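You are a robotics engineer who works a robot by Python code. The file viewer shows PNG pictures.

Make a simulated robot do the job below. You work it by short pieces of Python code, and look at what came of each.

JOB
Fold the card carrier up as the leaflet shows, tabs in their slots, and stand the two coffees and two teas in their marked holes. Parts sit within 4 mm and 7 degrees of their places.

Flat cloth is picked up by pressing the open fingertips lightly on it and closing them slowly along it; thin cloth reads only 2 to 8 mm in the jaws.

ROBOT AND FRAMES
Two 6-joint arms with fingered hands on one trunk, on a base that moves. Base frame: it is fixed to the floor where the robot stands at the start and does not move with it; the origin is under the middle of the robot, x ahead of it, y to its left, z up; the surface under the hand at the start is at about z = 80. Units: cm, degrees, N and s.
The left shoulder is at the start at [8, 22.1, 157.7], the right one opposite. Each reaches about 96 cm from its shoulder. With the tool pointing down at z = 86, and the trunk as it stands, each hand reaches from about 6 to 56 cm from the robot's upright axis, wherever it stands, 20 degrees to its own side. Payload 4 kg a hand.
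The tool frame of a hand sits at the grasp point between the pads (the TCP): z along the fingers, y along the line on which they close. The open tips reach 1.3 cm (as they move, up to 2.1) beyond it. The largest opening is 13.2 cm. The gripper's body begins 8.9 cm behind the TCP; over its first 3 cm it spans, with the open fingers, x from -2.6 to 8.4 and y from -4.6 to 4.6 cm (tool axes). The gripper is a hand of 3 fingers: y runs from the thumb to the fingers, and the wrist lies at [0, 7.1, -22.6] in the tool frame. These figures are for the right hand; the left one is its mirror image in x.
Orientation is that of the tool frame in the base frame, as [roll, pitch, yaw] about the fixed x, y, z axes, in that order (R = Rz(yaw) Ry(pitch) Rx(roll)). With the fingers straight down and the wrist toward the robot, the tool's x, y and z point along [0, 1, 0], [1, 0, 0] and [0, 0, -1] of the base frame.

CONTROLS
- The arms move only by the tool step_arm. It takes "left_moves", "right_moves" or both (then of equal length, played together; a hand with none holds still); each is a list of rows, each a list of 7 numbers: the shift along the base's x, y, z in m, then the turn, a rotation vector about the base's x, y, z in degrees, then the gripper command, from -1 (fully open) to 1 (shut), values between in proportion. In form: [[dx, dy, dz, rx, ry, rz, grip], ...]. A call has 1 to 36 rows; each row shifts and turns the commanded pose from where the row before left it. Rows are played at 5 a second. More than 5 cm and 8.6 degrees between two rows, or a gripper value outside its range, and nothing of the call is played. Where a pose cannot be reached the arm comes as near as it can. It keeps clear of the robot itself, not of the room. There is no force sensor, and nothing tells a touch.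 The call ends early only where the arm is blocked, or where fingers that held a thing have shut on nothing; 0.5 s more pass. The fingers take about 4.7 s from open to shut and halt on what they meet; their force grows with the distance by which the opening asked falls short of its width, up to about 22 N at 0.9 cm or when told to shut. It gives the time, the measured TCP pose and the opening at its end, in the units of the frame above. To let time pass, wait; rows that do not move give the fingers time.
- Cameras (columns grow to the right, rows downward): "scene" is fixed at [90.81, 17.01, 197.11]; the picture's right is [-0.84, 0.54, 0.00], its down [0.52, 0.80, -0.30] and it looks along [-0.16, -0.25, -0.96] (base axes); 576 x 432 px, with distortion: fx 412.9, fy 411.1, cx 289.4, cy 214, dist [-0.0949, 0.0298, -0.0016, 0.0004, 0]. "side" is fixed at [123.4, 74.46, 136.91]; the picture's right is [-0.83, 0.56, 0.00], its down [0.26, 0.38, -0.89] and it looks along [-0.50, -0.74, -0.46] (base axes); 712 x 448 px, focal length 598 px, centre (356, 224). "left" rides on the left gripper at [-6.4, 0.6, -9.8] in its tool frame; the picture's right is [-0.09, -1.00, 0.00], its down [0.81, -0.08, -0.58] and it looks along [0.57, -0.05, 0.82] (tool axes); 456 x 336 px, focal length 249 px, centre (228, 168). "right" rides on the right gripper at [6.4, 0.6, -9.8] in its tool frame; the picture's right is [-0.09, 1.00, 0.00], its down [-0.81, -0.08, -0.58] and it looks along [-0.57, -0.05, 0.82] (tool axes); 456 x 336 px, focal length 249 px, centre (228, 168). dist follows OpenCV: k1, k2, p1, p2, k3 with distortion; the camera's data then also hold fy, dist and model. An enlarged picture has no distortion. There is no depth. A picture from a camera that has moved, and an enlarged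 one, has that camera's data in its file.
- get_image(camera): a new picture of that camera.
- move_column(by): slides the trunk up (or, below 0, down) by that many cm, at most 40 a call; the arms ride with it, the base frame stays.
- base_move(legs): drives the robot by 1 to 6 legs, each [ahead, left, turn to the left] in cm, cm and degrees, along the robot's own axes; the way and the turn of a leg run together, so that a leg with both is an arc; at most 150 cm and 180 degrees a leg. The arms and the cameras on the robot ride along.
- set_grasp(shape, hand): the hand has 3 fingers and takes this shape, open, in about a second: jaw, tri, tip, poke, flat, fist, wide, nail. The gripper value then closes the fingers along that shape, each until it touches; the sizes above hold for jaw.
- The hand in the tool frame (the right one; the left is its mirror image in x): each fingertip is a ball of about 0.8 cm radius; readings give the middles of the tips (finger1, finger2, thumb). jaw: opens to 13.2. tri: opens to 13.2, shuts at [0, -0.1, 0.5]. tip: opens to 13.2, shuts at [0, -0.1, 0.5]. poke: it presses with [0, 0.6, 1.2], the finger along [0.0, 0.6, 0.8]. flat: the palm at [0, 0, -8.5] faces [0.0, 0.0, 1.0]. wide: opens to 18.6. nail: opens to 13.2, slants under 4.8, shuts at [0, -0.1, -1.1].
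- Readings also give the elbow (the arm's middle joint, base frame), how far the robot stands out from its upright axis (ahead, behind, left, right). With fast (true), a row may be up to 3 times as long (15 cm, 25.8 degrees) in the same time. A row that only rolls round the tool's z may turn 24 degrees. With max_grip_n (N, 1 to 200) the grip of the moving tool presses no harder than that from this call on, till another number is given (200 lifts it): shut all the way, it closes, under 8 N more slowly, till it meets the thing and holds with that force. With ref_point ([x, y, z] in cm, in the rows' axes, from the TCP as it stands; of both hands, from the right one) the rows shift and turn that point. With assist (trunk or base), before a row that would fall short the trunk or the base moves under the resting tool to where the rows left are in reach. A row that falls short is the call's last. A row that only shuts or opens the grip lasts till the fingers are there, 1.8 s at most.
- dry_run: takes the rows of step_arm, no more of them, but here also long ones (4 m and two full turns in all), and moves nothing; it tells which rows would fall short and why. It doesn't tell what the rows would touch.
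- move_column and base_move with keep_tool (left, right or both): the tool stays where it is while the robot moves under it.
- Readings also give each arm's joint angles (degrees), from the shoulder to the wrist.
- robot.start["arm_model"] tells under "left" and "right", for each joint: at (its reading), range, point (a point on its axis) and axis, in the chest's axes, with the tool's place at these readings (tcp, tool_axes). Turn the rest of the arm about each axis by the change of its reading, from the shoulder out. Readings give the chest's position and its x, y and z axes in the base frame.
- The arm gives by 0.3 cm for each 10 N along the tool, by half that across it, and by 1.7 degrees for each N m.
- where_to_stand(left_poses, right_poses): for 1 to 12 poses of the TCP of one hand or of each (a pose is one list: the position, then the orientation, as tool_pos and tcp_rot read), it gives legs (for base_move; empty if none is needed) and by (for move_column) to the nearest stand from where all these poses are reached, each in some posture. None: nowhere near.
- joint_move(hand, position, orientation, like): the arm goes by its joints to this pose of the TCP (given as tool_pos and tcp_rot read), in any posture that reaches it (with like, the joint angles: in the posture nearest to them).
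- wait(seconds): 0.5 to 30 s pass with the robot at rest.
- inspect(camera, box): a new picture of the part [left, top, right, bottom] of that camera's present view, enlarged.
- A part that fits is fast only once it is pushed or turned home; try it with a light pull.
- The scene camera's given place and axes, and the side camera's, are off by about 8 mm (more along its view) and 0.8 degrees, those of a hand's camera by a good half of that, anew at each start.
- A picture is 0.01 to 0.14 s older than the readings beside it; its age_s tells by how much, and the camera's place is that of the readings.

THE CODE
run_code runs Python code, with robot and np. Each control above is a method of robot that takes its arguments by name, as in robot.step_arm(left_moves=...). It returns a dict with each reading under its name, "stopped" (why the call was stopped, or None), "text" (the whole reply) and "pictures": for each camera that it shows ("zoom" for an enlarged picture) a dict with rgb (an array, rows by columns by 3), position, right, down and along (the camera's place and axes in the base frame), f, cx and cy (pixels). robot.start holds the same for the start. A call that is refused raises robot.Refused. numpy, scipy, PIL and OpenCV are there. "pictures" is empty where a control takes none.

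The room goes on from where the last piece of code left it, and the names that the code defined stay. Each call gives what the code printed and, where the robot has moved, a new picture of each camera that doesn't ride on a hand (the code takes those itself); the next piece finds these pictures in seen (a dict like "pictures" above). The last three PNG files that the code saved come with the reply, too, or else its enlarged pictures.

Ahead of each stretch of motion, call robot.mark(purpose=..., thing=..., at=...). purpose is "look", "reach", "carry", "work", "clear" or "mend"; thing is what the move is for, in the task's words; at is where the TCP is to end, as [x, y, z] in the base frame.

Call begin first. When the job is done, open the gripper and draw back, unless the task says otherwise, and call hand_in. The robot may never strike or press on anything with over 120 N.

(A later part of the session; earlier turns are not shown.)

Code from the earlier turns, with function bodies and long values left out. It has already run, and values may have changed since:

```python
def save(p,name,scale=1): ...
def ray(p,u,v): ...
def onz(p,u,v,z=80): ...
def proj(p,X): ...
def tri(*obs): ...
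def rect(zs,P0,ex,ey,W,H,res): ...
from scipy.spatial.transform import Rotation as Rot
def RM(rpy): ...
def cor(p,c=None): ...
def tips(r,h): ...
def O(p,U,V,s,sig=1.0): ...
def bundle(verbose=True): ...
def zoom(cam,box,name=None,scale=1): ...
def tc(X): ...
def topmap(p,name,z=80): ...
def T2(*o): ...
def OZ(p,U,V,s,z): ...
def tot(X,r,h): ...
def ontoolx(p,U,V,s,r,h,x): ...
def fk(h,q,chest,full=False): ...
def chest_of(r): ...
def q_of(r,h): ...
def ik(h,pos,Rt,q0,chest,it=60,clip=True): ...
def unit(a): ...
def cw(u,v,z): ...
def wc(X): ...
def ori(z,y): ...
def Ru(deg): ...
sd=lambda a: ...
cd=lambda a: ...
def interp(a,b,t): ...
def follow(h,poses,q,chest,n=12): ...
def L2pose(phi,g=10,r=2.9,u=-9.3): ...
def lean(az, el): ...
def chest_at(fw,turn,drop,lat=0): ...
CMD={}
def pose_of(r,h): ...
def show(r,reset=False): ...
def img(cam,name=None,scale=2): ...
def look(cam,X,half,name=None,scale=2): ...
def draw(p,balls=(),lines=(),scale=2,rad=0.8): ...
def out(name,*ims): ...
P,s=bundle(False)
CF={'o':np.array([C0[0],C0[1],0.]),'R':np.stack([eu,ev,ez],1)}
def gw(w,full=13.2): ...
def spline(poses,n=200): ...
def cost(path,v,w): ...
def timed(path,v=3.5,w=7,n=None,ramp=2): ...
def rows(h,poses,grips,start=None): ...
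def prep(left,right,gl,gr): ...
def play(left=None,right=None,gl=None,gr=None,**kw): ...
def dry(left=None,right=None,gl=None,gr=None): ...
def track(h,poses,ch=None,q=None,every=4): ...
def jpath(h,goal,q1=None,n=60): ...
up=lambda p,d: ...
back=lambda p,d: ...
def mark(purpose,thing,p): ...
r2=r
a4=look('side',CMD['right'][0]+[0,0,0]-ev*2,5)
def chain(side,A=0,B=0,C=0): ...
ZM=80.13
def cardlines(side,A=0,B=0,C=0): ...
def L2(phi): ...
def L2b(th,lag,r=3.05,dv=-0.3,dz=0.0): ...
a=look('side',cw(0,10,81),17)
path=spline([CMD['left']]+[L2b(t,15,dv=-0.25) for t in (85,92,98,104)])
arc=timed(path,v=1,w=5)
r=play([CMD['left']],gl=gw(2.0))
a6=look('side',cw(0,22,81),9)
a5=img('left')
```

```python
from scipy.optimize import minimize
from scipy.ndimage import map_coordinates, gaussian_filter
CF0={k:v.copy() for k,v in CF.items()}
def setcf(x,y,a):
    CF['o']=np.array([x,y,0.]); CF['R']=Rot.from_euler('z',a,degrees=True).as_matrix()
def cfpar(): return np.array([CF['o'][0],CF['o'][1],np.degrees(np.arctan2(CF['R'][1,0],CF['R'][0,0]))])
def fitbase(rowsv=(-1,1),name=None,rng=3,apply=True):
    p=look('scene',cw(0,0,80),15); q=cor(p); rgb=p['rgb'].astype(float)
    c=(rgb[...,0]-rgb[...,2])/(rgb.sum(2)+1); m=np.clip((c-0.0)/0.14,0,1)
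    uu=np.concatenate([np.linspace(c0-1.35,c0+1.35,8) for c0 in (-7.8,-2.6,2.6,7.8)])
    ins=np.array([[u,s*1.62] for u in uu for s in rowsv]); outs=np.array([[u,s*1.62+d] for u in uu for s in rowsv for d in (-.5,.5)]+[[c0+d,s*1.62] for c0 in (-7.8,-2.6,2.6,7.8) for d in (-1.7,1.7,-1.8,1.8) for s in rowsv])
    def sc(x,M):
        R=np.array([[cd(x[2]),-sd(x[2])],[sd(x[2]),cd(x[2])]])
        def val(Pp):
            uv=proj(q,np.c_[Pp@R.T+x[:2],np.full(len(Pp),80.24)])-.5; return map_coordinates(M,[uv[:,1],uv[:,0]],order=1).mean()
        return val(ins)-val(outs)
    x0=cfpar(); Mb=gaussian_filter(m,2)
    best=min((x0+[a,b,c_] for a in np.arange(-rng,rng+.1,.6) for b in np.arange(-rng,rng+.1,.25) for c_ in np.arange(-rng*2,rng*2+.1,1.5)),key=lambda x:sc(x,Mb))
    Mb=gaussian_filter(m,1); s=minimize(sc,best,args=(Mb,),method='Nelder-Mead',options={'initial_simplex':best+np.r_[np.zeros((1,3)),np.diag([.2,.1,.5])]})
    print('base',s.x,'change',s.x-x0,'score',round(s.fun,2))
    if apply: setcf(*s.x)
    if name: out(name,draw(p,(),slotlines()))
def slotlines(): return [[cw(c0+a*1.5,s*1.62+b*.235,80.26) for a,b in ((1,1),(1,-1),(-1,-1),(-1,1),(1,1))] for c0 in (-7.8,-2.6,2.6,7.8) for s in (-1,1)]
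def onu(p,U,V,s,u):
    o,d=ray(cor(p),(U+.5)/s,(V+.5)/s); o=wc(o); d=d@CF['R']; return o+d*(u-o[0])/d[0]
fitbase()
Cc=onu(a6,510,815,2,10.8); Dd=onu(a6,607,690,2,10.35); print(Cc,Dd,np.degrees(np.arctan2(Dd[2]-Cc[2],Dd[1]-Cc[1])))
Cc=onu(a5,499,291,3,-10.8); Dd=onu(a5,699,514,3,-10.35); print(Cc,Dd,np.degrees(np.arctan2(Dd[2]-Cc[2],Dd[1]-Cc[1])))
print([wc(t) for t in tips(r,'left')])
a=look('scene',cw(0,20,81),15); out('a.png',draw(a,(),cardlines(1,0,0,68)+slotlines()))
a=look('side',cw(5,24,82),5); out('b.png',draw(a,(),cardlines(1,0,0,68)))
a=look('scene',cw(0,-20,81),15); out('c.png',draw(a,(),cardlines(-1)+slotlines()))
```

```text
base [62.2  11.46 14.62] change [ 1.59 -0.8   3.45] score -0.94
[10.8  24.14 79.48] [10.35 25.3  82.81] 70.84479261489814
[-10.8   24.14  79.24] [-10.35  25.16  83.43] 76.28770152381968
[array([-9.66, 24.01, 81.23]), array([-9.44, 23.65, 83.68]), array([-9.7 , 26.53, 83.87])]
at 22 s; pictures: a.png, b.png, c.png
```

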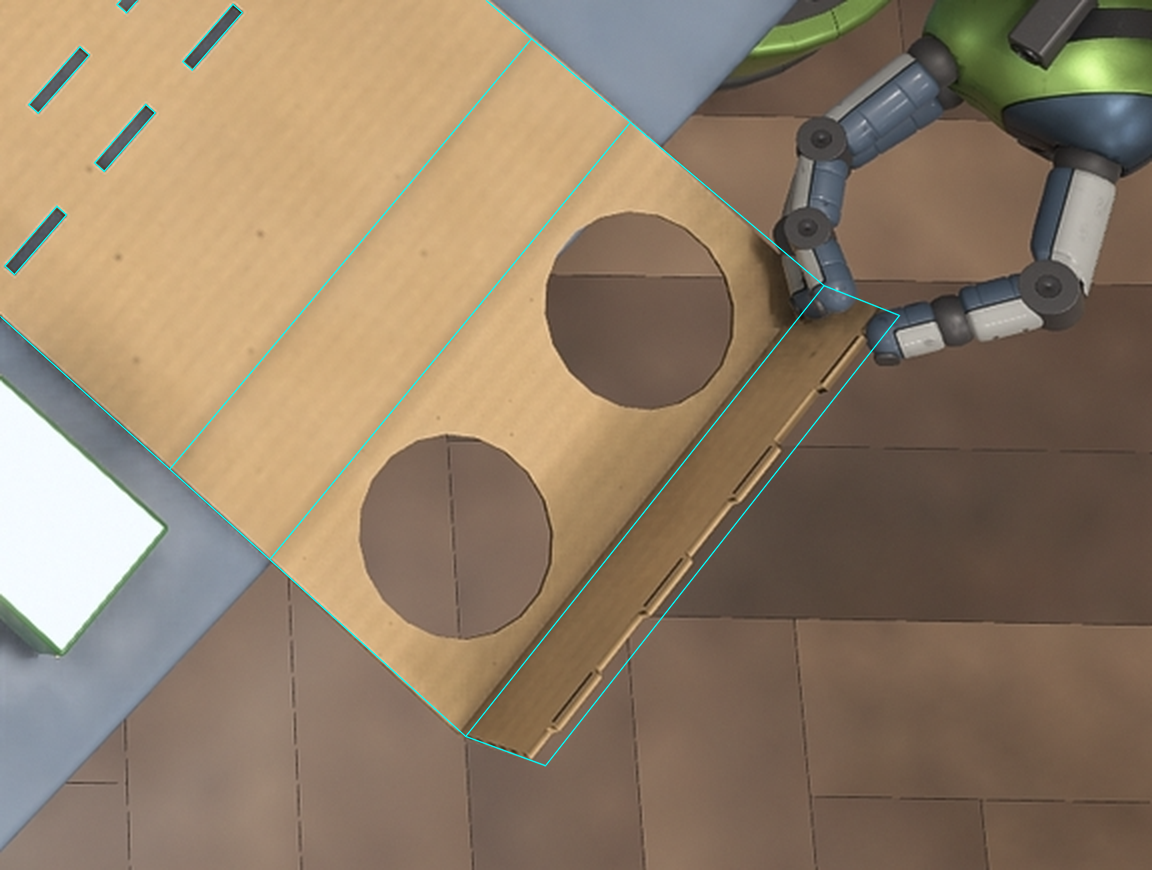

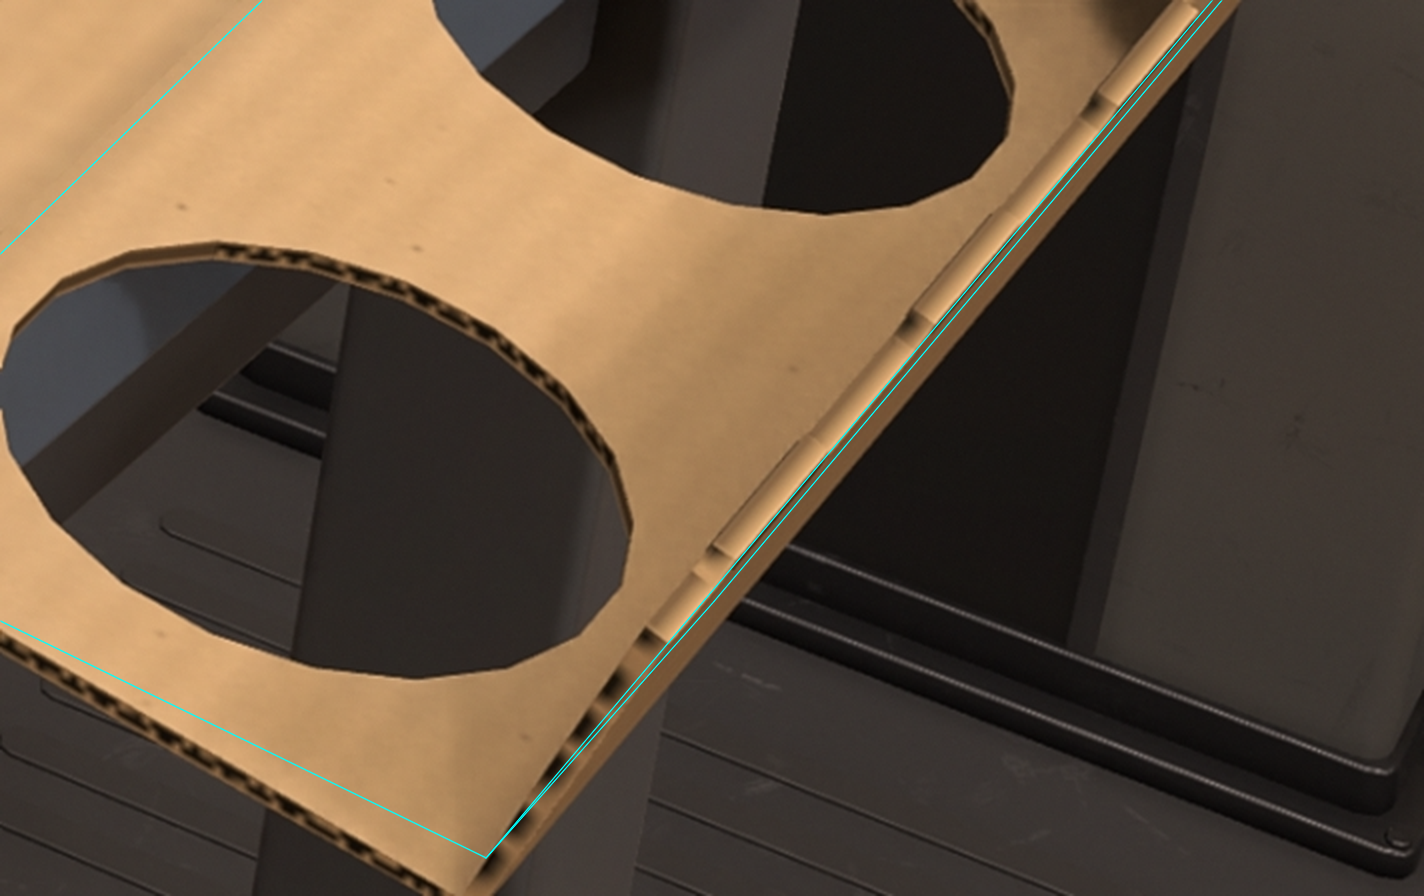

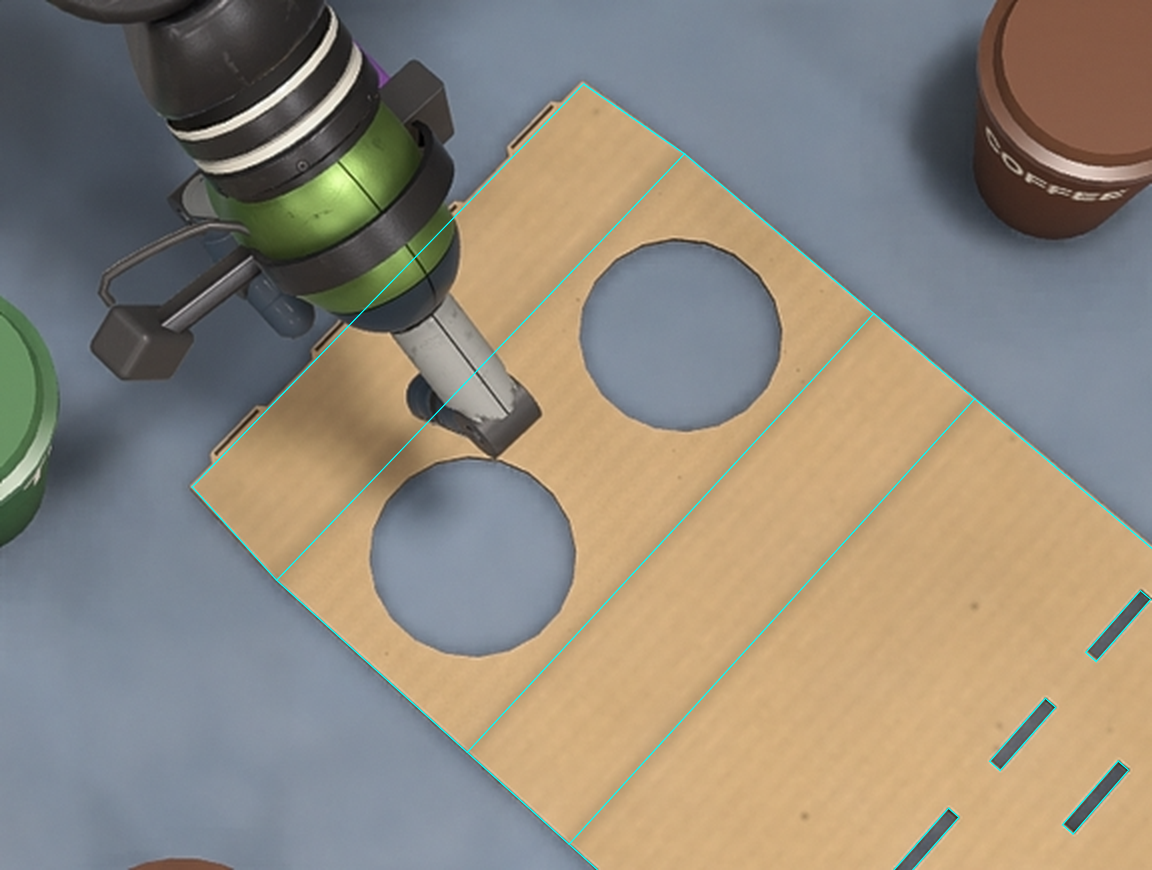

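```python
r=robot.wait(seconds=0.5); show(r)
print([wc(t) for t in tips(r,'left')])
a5=zoom('left',[140,50,310,200]); out('a.png',draw(a5,tips(r,'left'),cardlines(1,0,-5,82),3))
a=look('side',cw(-8,24,82),4); out('b.png',draw(a,tips(r,'left'),cardlines(1,0,-5,82)))
a=look('scene',cw(-8,24,82),6); out('c.png',draw(a,tips(r,'left'),cardlines(1,0,-5,82)))
```

```text
t 22.9 stopped None chest [6.96, 2.45, 145.7] robot [6.77, 2.47, 19.8]
left uvz [-9.84 25.05 83.18] err [0.03 0.01 0.09] rot [-0.29 -0.19  0.01] w 1.74 q [ -33.9  -11.3   60.8 -115.   -79.4   17.1] tips [[-1.25, 1.63, 0.47], [1.18, 1.2, 0.53], [0.04, -1.84, 0.46]]
right uvz [  3.96 -25.67  87.2 ] err [-0.08  0.03 -0.09] rot [0. 0. 0.] w 3.93 q [  27.6   25.2   62.5   48.  -103.1   75.5] tips [[1.22, 2.73, -1.01], [-1.18, 2.76, -1.05], [0.07, -2.85, -1.23]]
[array([-9.64, 24.24, 81.25]), array([-9.21, 23.44, 83.54]), array([-9.29, 26.65, 84.03])]
at 23 s; pictures: scene, side, a.png, b.png, c.png
```

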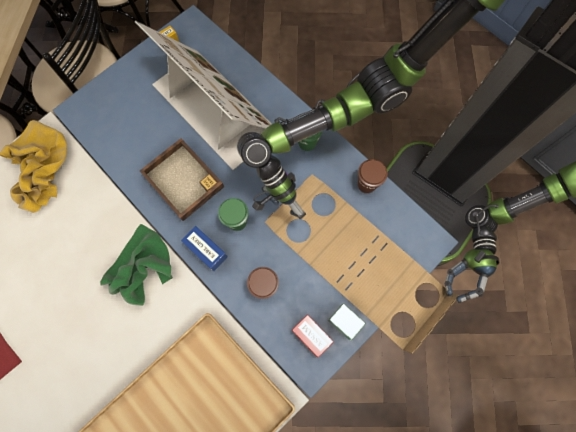

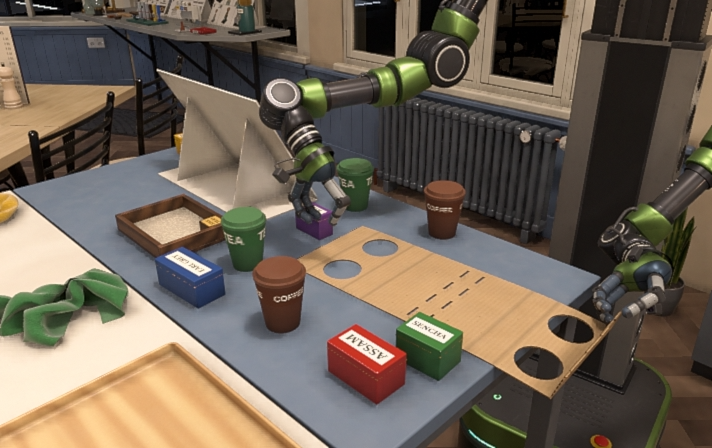

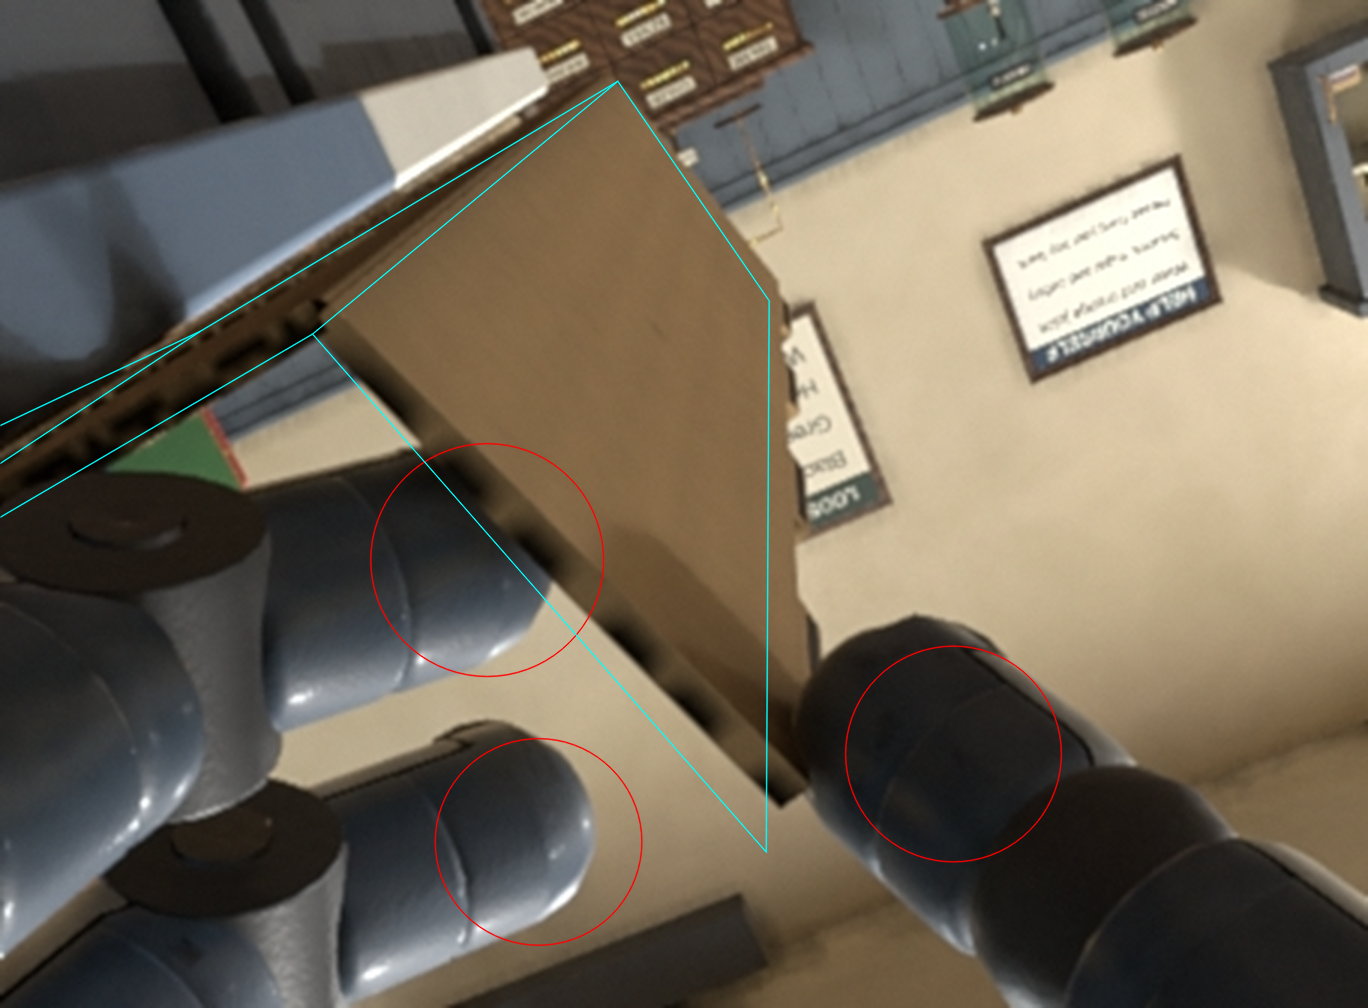

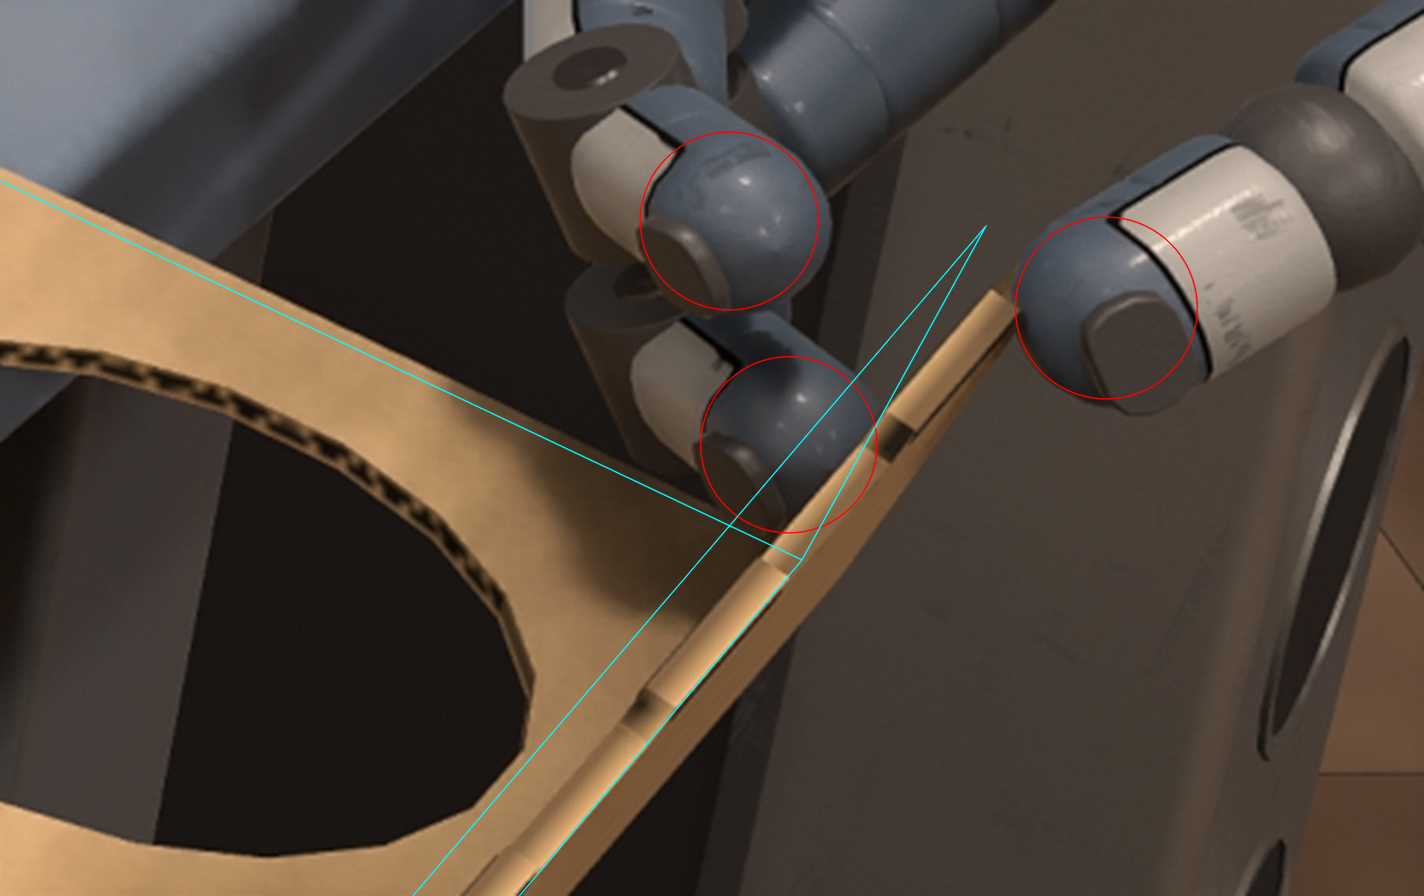

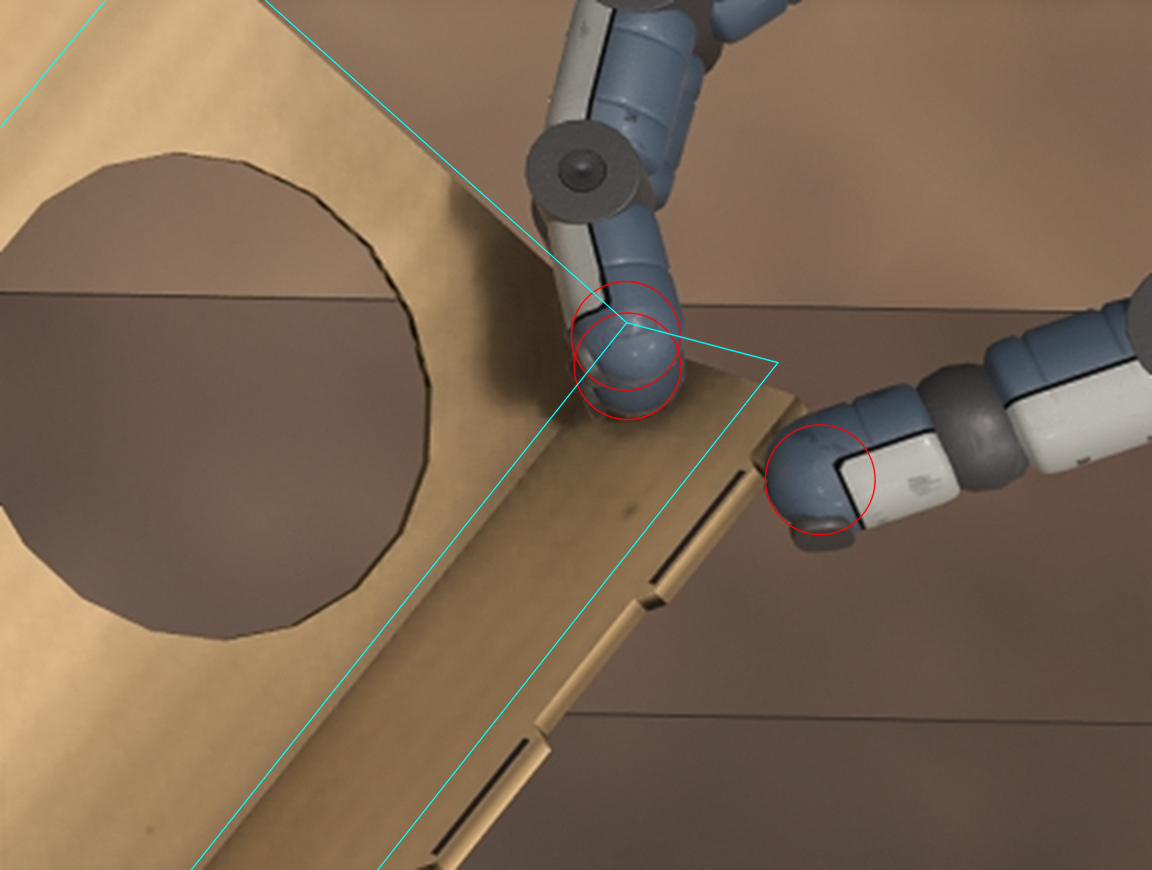

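```python
fitbase()
tgt=(cw(-9.95,25.2,82.55),L2pose(78,g=7)[1])
mark('mend','card carrier, left end flap',tgt)
r=play(timed(spline([CMD['left'],tgt]),v=1,w=6),gl=gw(2.4))
fitbase()
print([wc(t) for t in tips(r,'left')])
a5=zoom('left',[140,50,310,200]); out('a.png',draw(a5,tips(r,'left'),cardlines(1,0,0,75),3))
a6=look('side',cw(0,22,82),8); out('b.png',draw(a6,tips(r,'left'),cardlines(1,0,0,75)))
a7=look('scene',cw(0,24,82),11); out('c.png',draw(a7,tips(r,'left'),cardlines(1,0,0,75)))
```

```text
base [62.14 11.58 14.16] change [-0.06  0.13 -0.46] score -0.94
t 25.6 stopped None chest [6.97, 2.45, 145.7] robot [6.77, 2.47, 19.8]
left uvz [-9.87 25.23 82.61] err [0.08 0.03 0.06] rot [-0.02 -0.38  0.12] w 2.67 q [-31.  -15.9  72.6 -93.3 -61.5  36.4] tips [[-1.2, 1.94, 0.46], [1.22, 1.92, 0.48], [-0.09, -2.06, 0.21]]
right uvz [  4.2  -25.77  87.19] err [-0.08  0.03 -0.1 ] rot [0.01 0.1  0.1 ] w 3.93 q [  27.6   25.2   62.5   48.  -103.1   75.5] tips [[1.22, 2.73, -1.01], [-1.18, 2.76, -1.05], [0.07, -2.85, -1.23]]
base [62.8  10.63 14.87] change [ 0.66 -0.95  0.71] score -0.95
[array([-9.66, 24.28, 81.8 ]), array([-9.35, 24.79, 84.14]), array([-9.73, 28.43, 82.07])]
at 26 s; pictures: scene, side, a.png, b.png, c.png
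```

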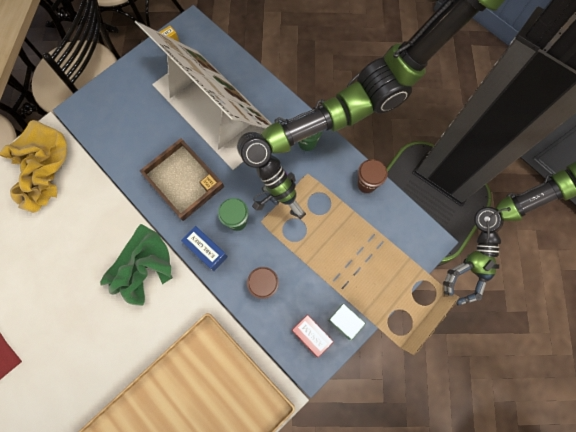

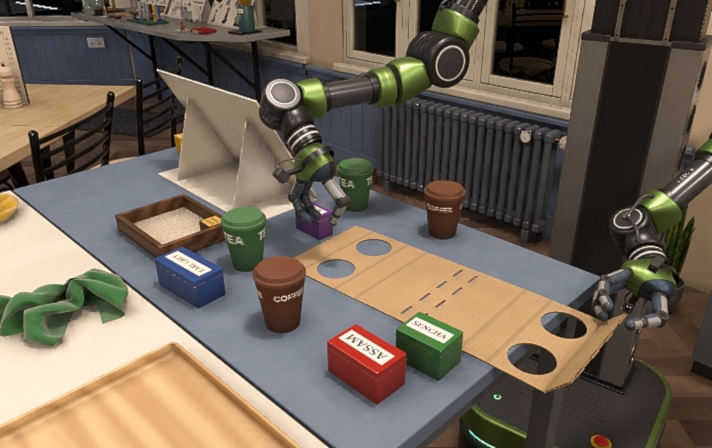

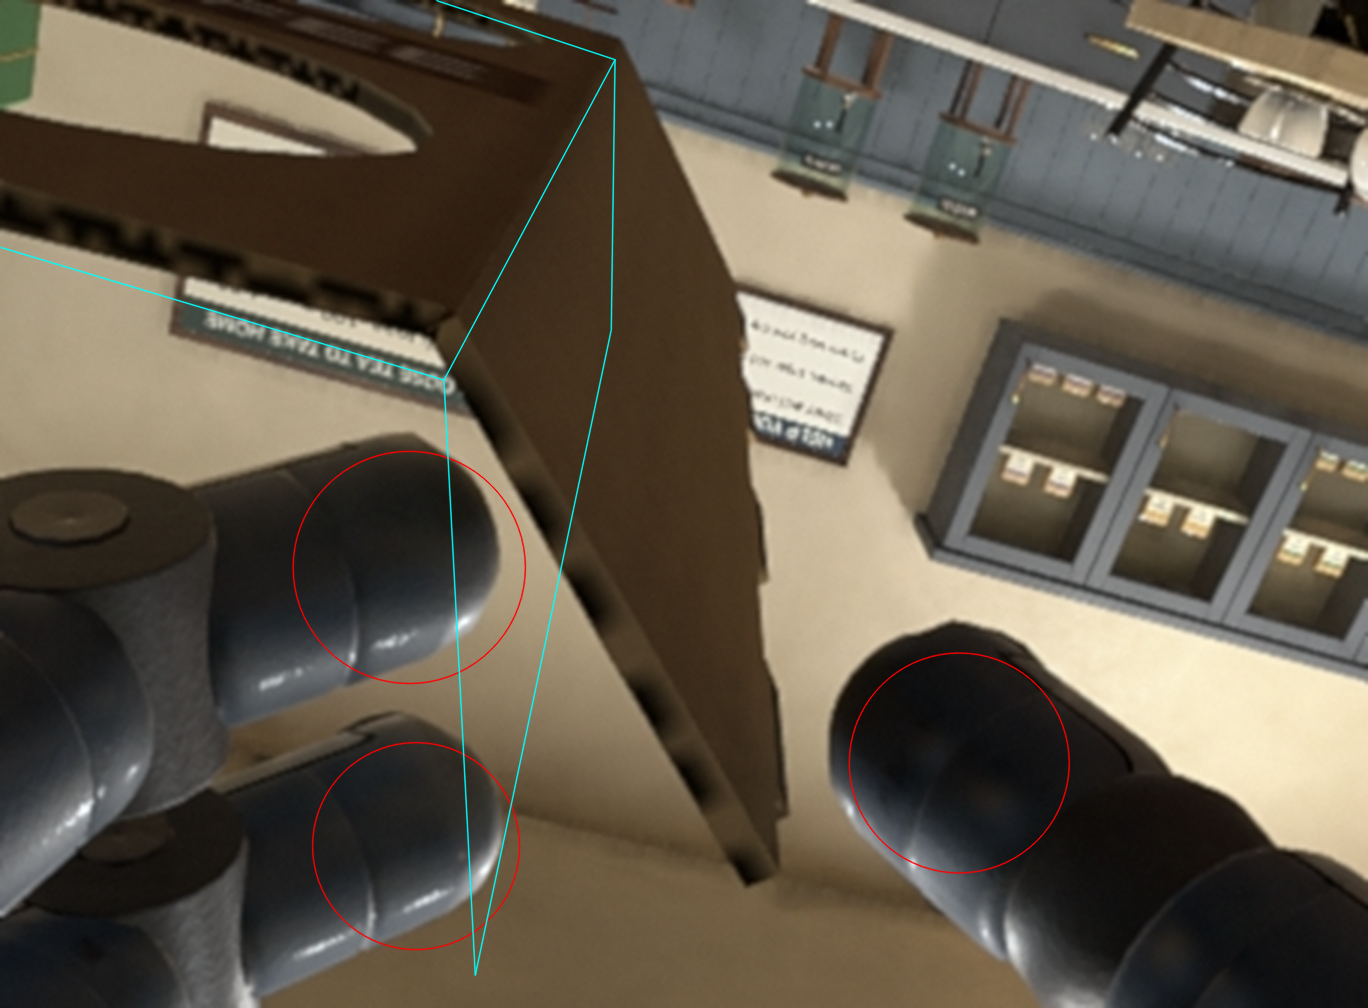

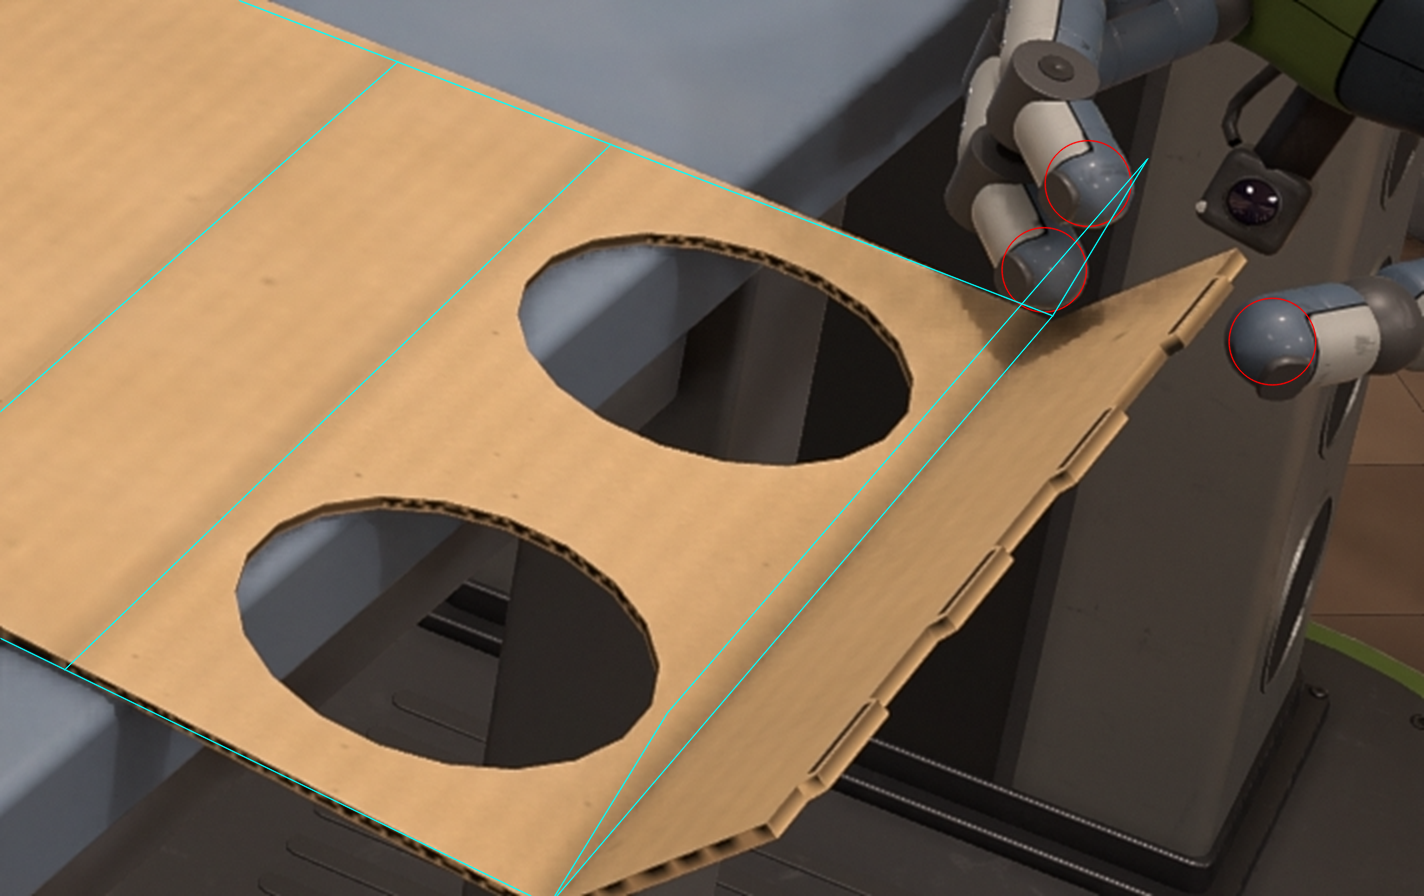

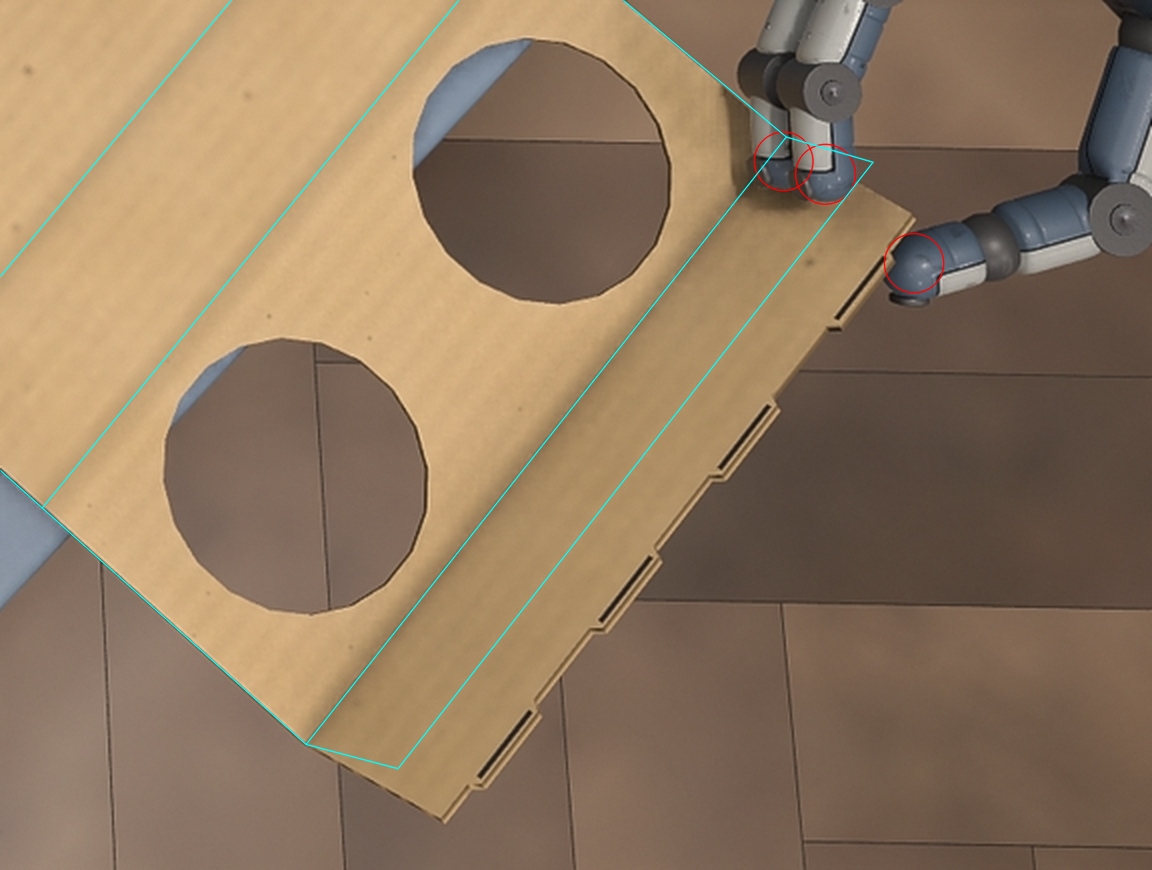

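```python
Cc=onu(a5,445,325,3,-10.8); Dd=onu(a5,762,878,3,-10.35); print(Cc,Dd,np.degrees(np.arctan2(Dd[2]-Cc[2],Dd[1]-Cc[1])))
print(wc(T2((a6,772,830,2),(a7,445,820,2))[0]))
print('nail shape')
for n,U,V,x in [('tip',572,410,1.22),('tip2',728,341,-1.18),('DIP',388,330,2.2),('PIP',265,52,2.35),('nailtip',603,490,1.22),('nailtip2',756,424,-1.18),('ttip',985,436,0.07),('tDIP',1055,315,0.07),('tPIP',1092,135,1.3),('tnail',982,538,0.5),('tnailback',1064,482,-0.45)]: print(n,ontoolx(a4,U,V,2,r2,'right',x))
print('jaw 2.4')
for n,U,V,x in [('tip',825,174,1.22),('DIP',834,92,2.2),('ttip',912,268,0),('tDIP',990,243,0),('tPIP',1122,219,1.3)]: print(n,ontoolx(a7,U,V,2,r,'left',x))
b1=look('scene',CMD['left'][0]-CMD['left'][1][:,2]*9,14,'a.png')
b2=zoom('right',[240,100,400,230],'b.png',3)
b3=look('side',CMD['right'][0]+[0,0,7],13,'c.png')
for n,X in [('cofN',[46.99,-7.31,90.3]),('cofF',[89.24,2.15,90.3]),('teaF',[85.99,-18.41,90.3]),('teaN',[54.42,-28.75,90.3]),('rose',P['roseb']),('TL',P['TL'])]: print(n,wc(X))
```

```text
[-10.8   24.24  79.82] [-10.35  27.23  83.07] 47.40731060052277
[10.33 27.42 83.17]
nail shape
tip [ 1.22  2.75 -0.99]
tip2 [-1.18  2.83 -1.01]
DIP [ 2.2   4.55 -1.98]
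PIP [ 2.35  5.75 -5.14]
nailtip [ 1.22  2.42 -0.09]
nailtip2 [-1.18  2.57 -0.05]
ttip [ 0.07 -2.9  -1.18]
tDIP [ 0.07 -4.35 -2.78]
tPIP [ 1.3  -6.8  -5.51]
tnail [ 0.5  -3.11 -0.18]
tnailback [-0.45 -3.48 -0.57]
jaw 2.4
tip [1.22 1.92 0.48]
DIP [ 2.2   3.64 -1.04]
ttip [ 0.   -2.08  0.36]
tDIP [ 0.   -3.21 -1.64]
tPIP [ 1.3 -4.8 -4.3]
cofN [-19.88 -13.28  90.3 ]
cofF [ 23.38 -14.98  90.3 ]
teaF [ 14.96 -34.02  90.3 ]
teaN [-18.21 -35.91  90.3 ]
rose [ -0.83 -30.44  80.06]
TL [  0.03 -46.09 106.51]
at 26 s; pictures: a.png, b.png, c.png
```

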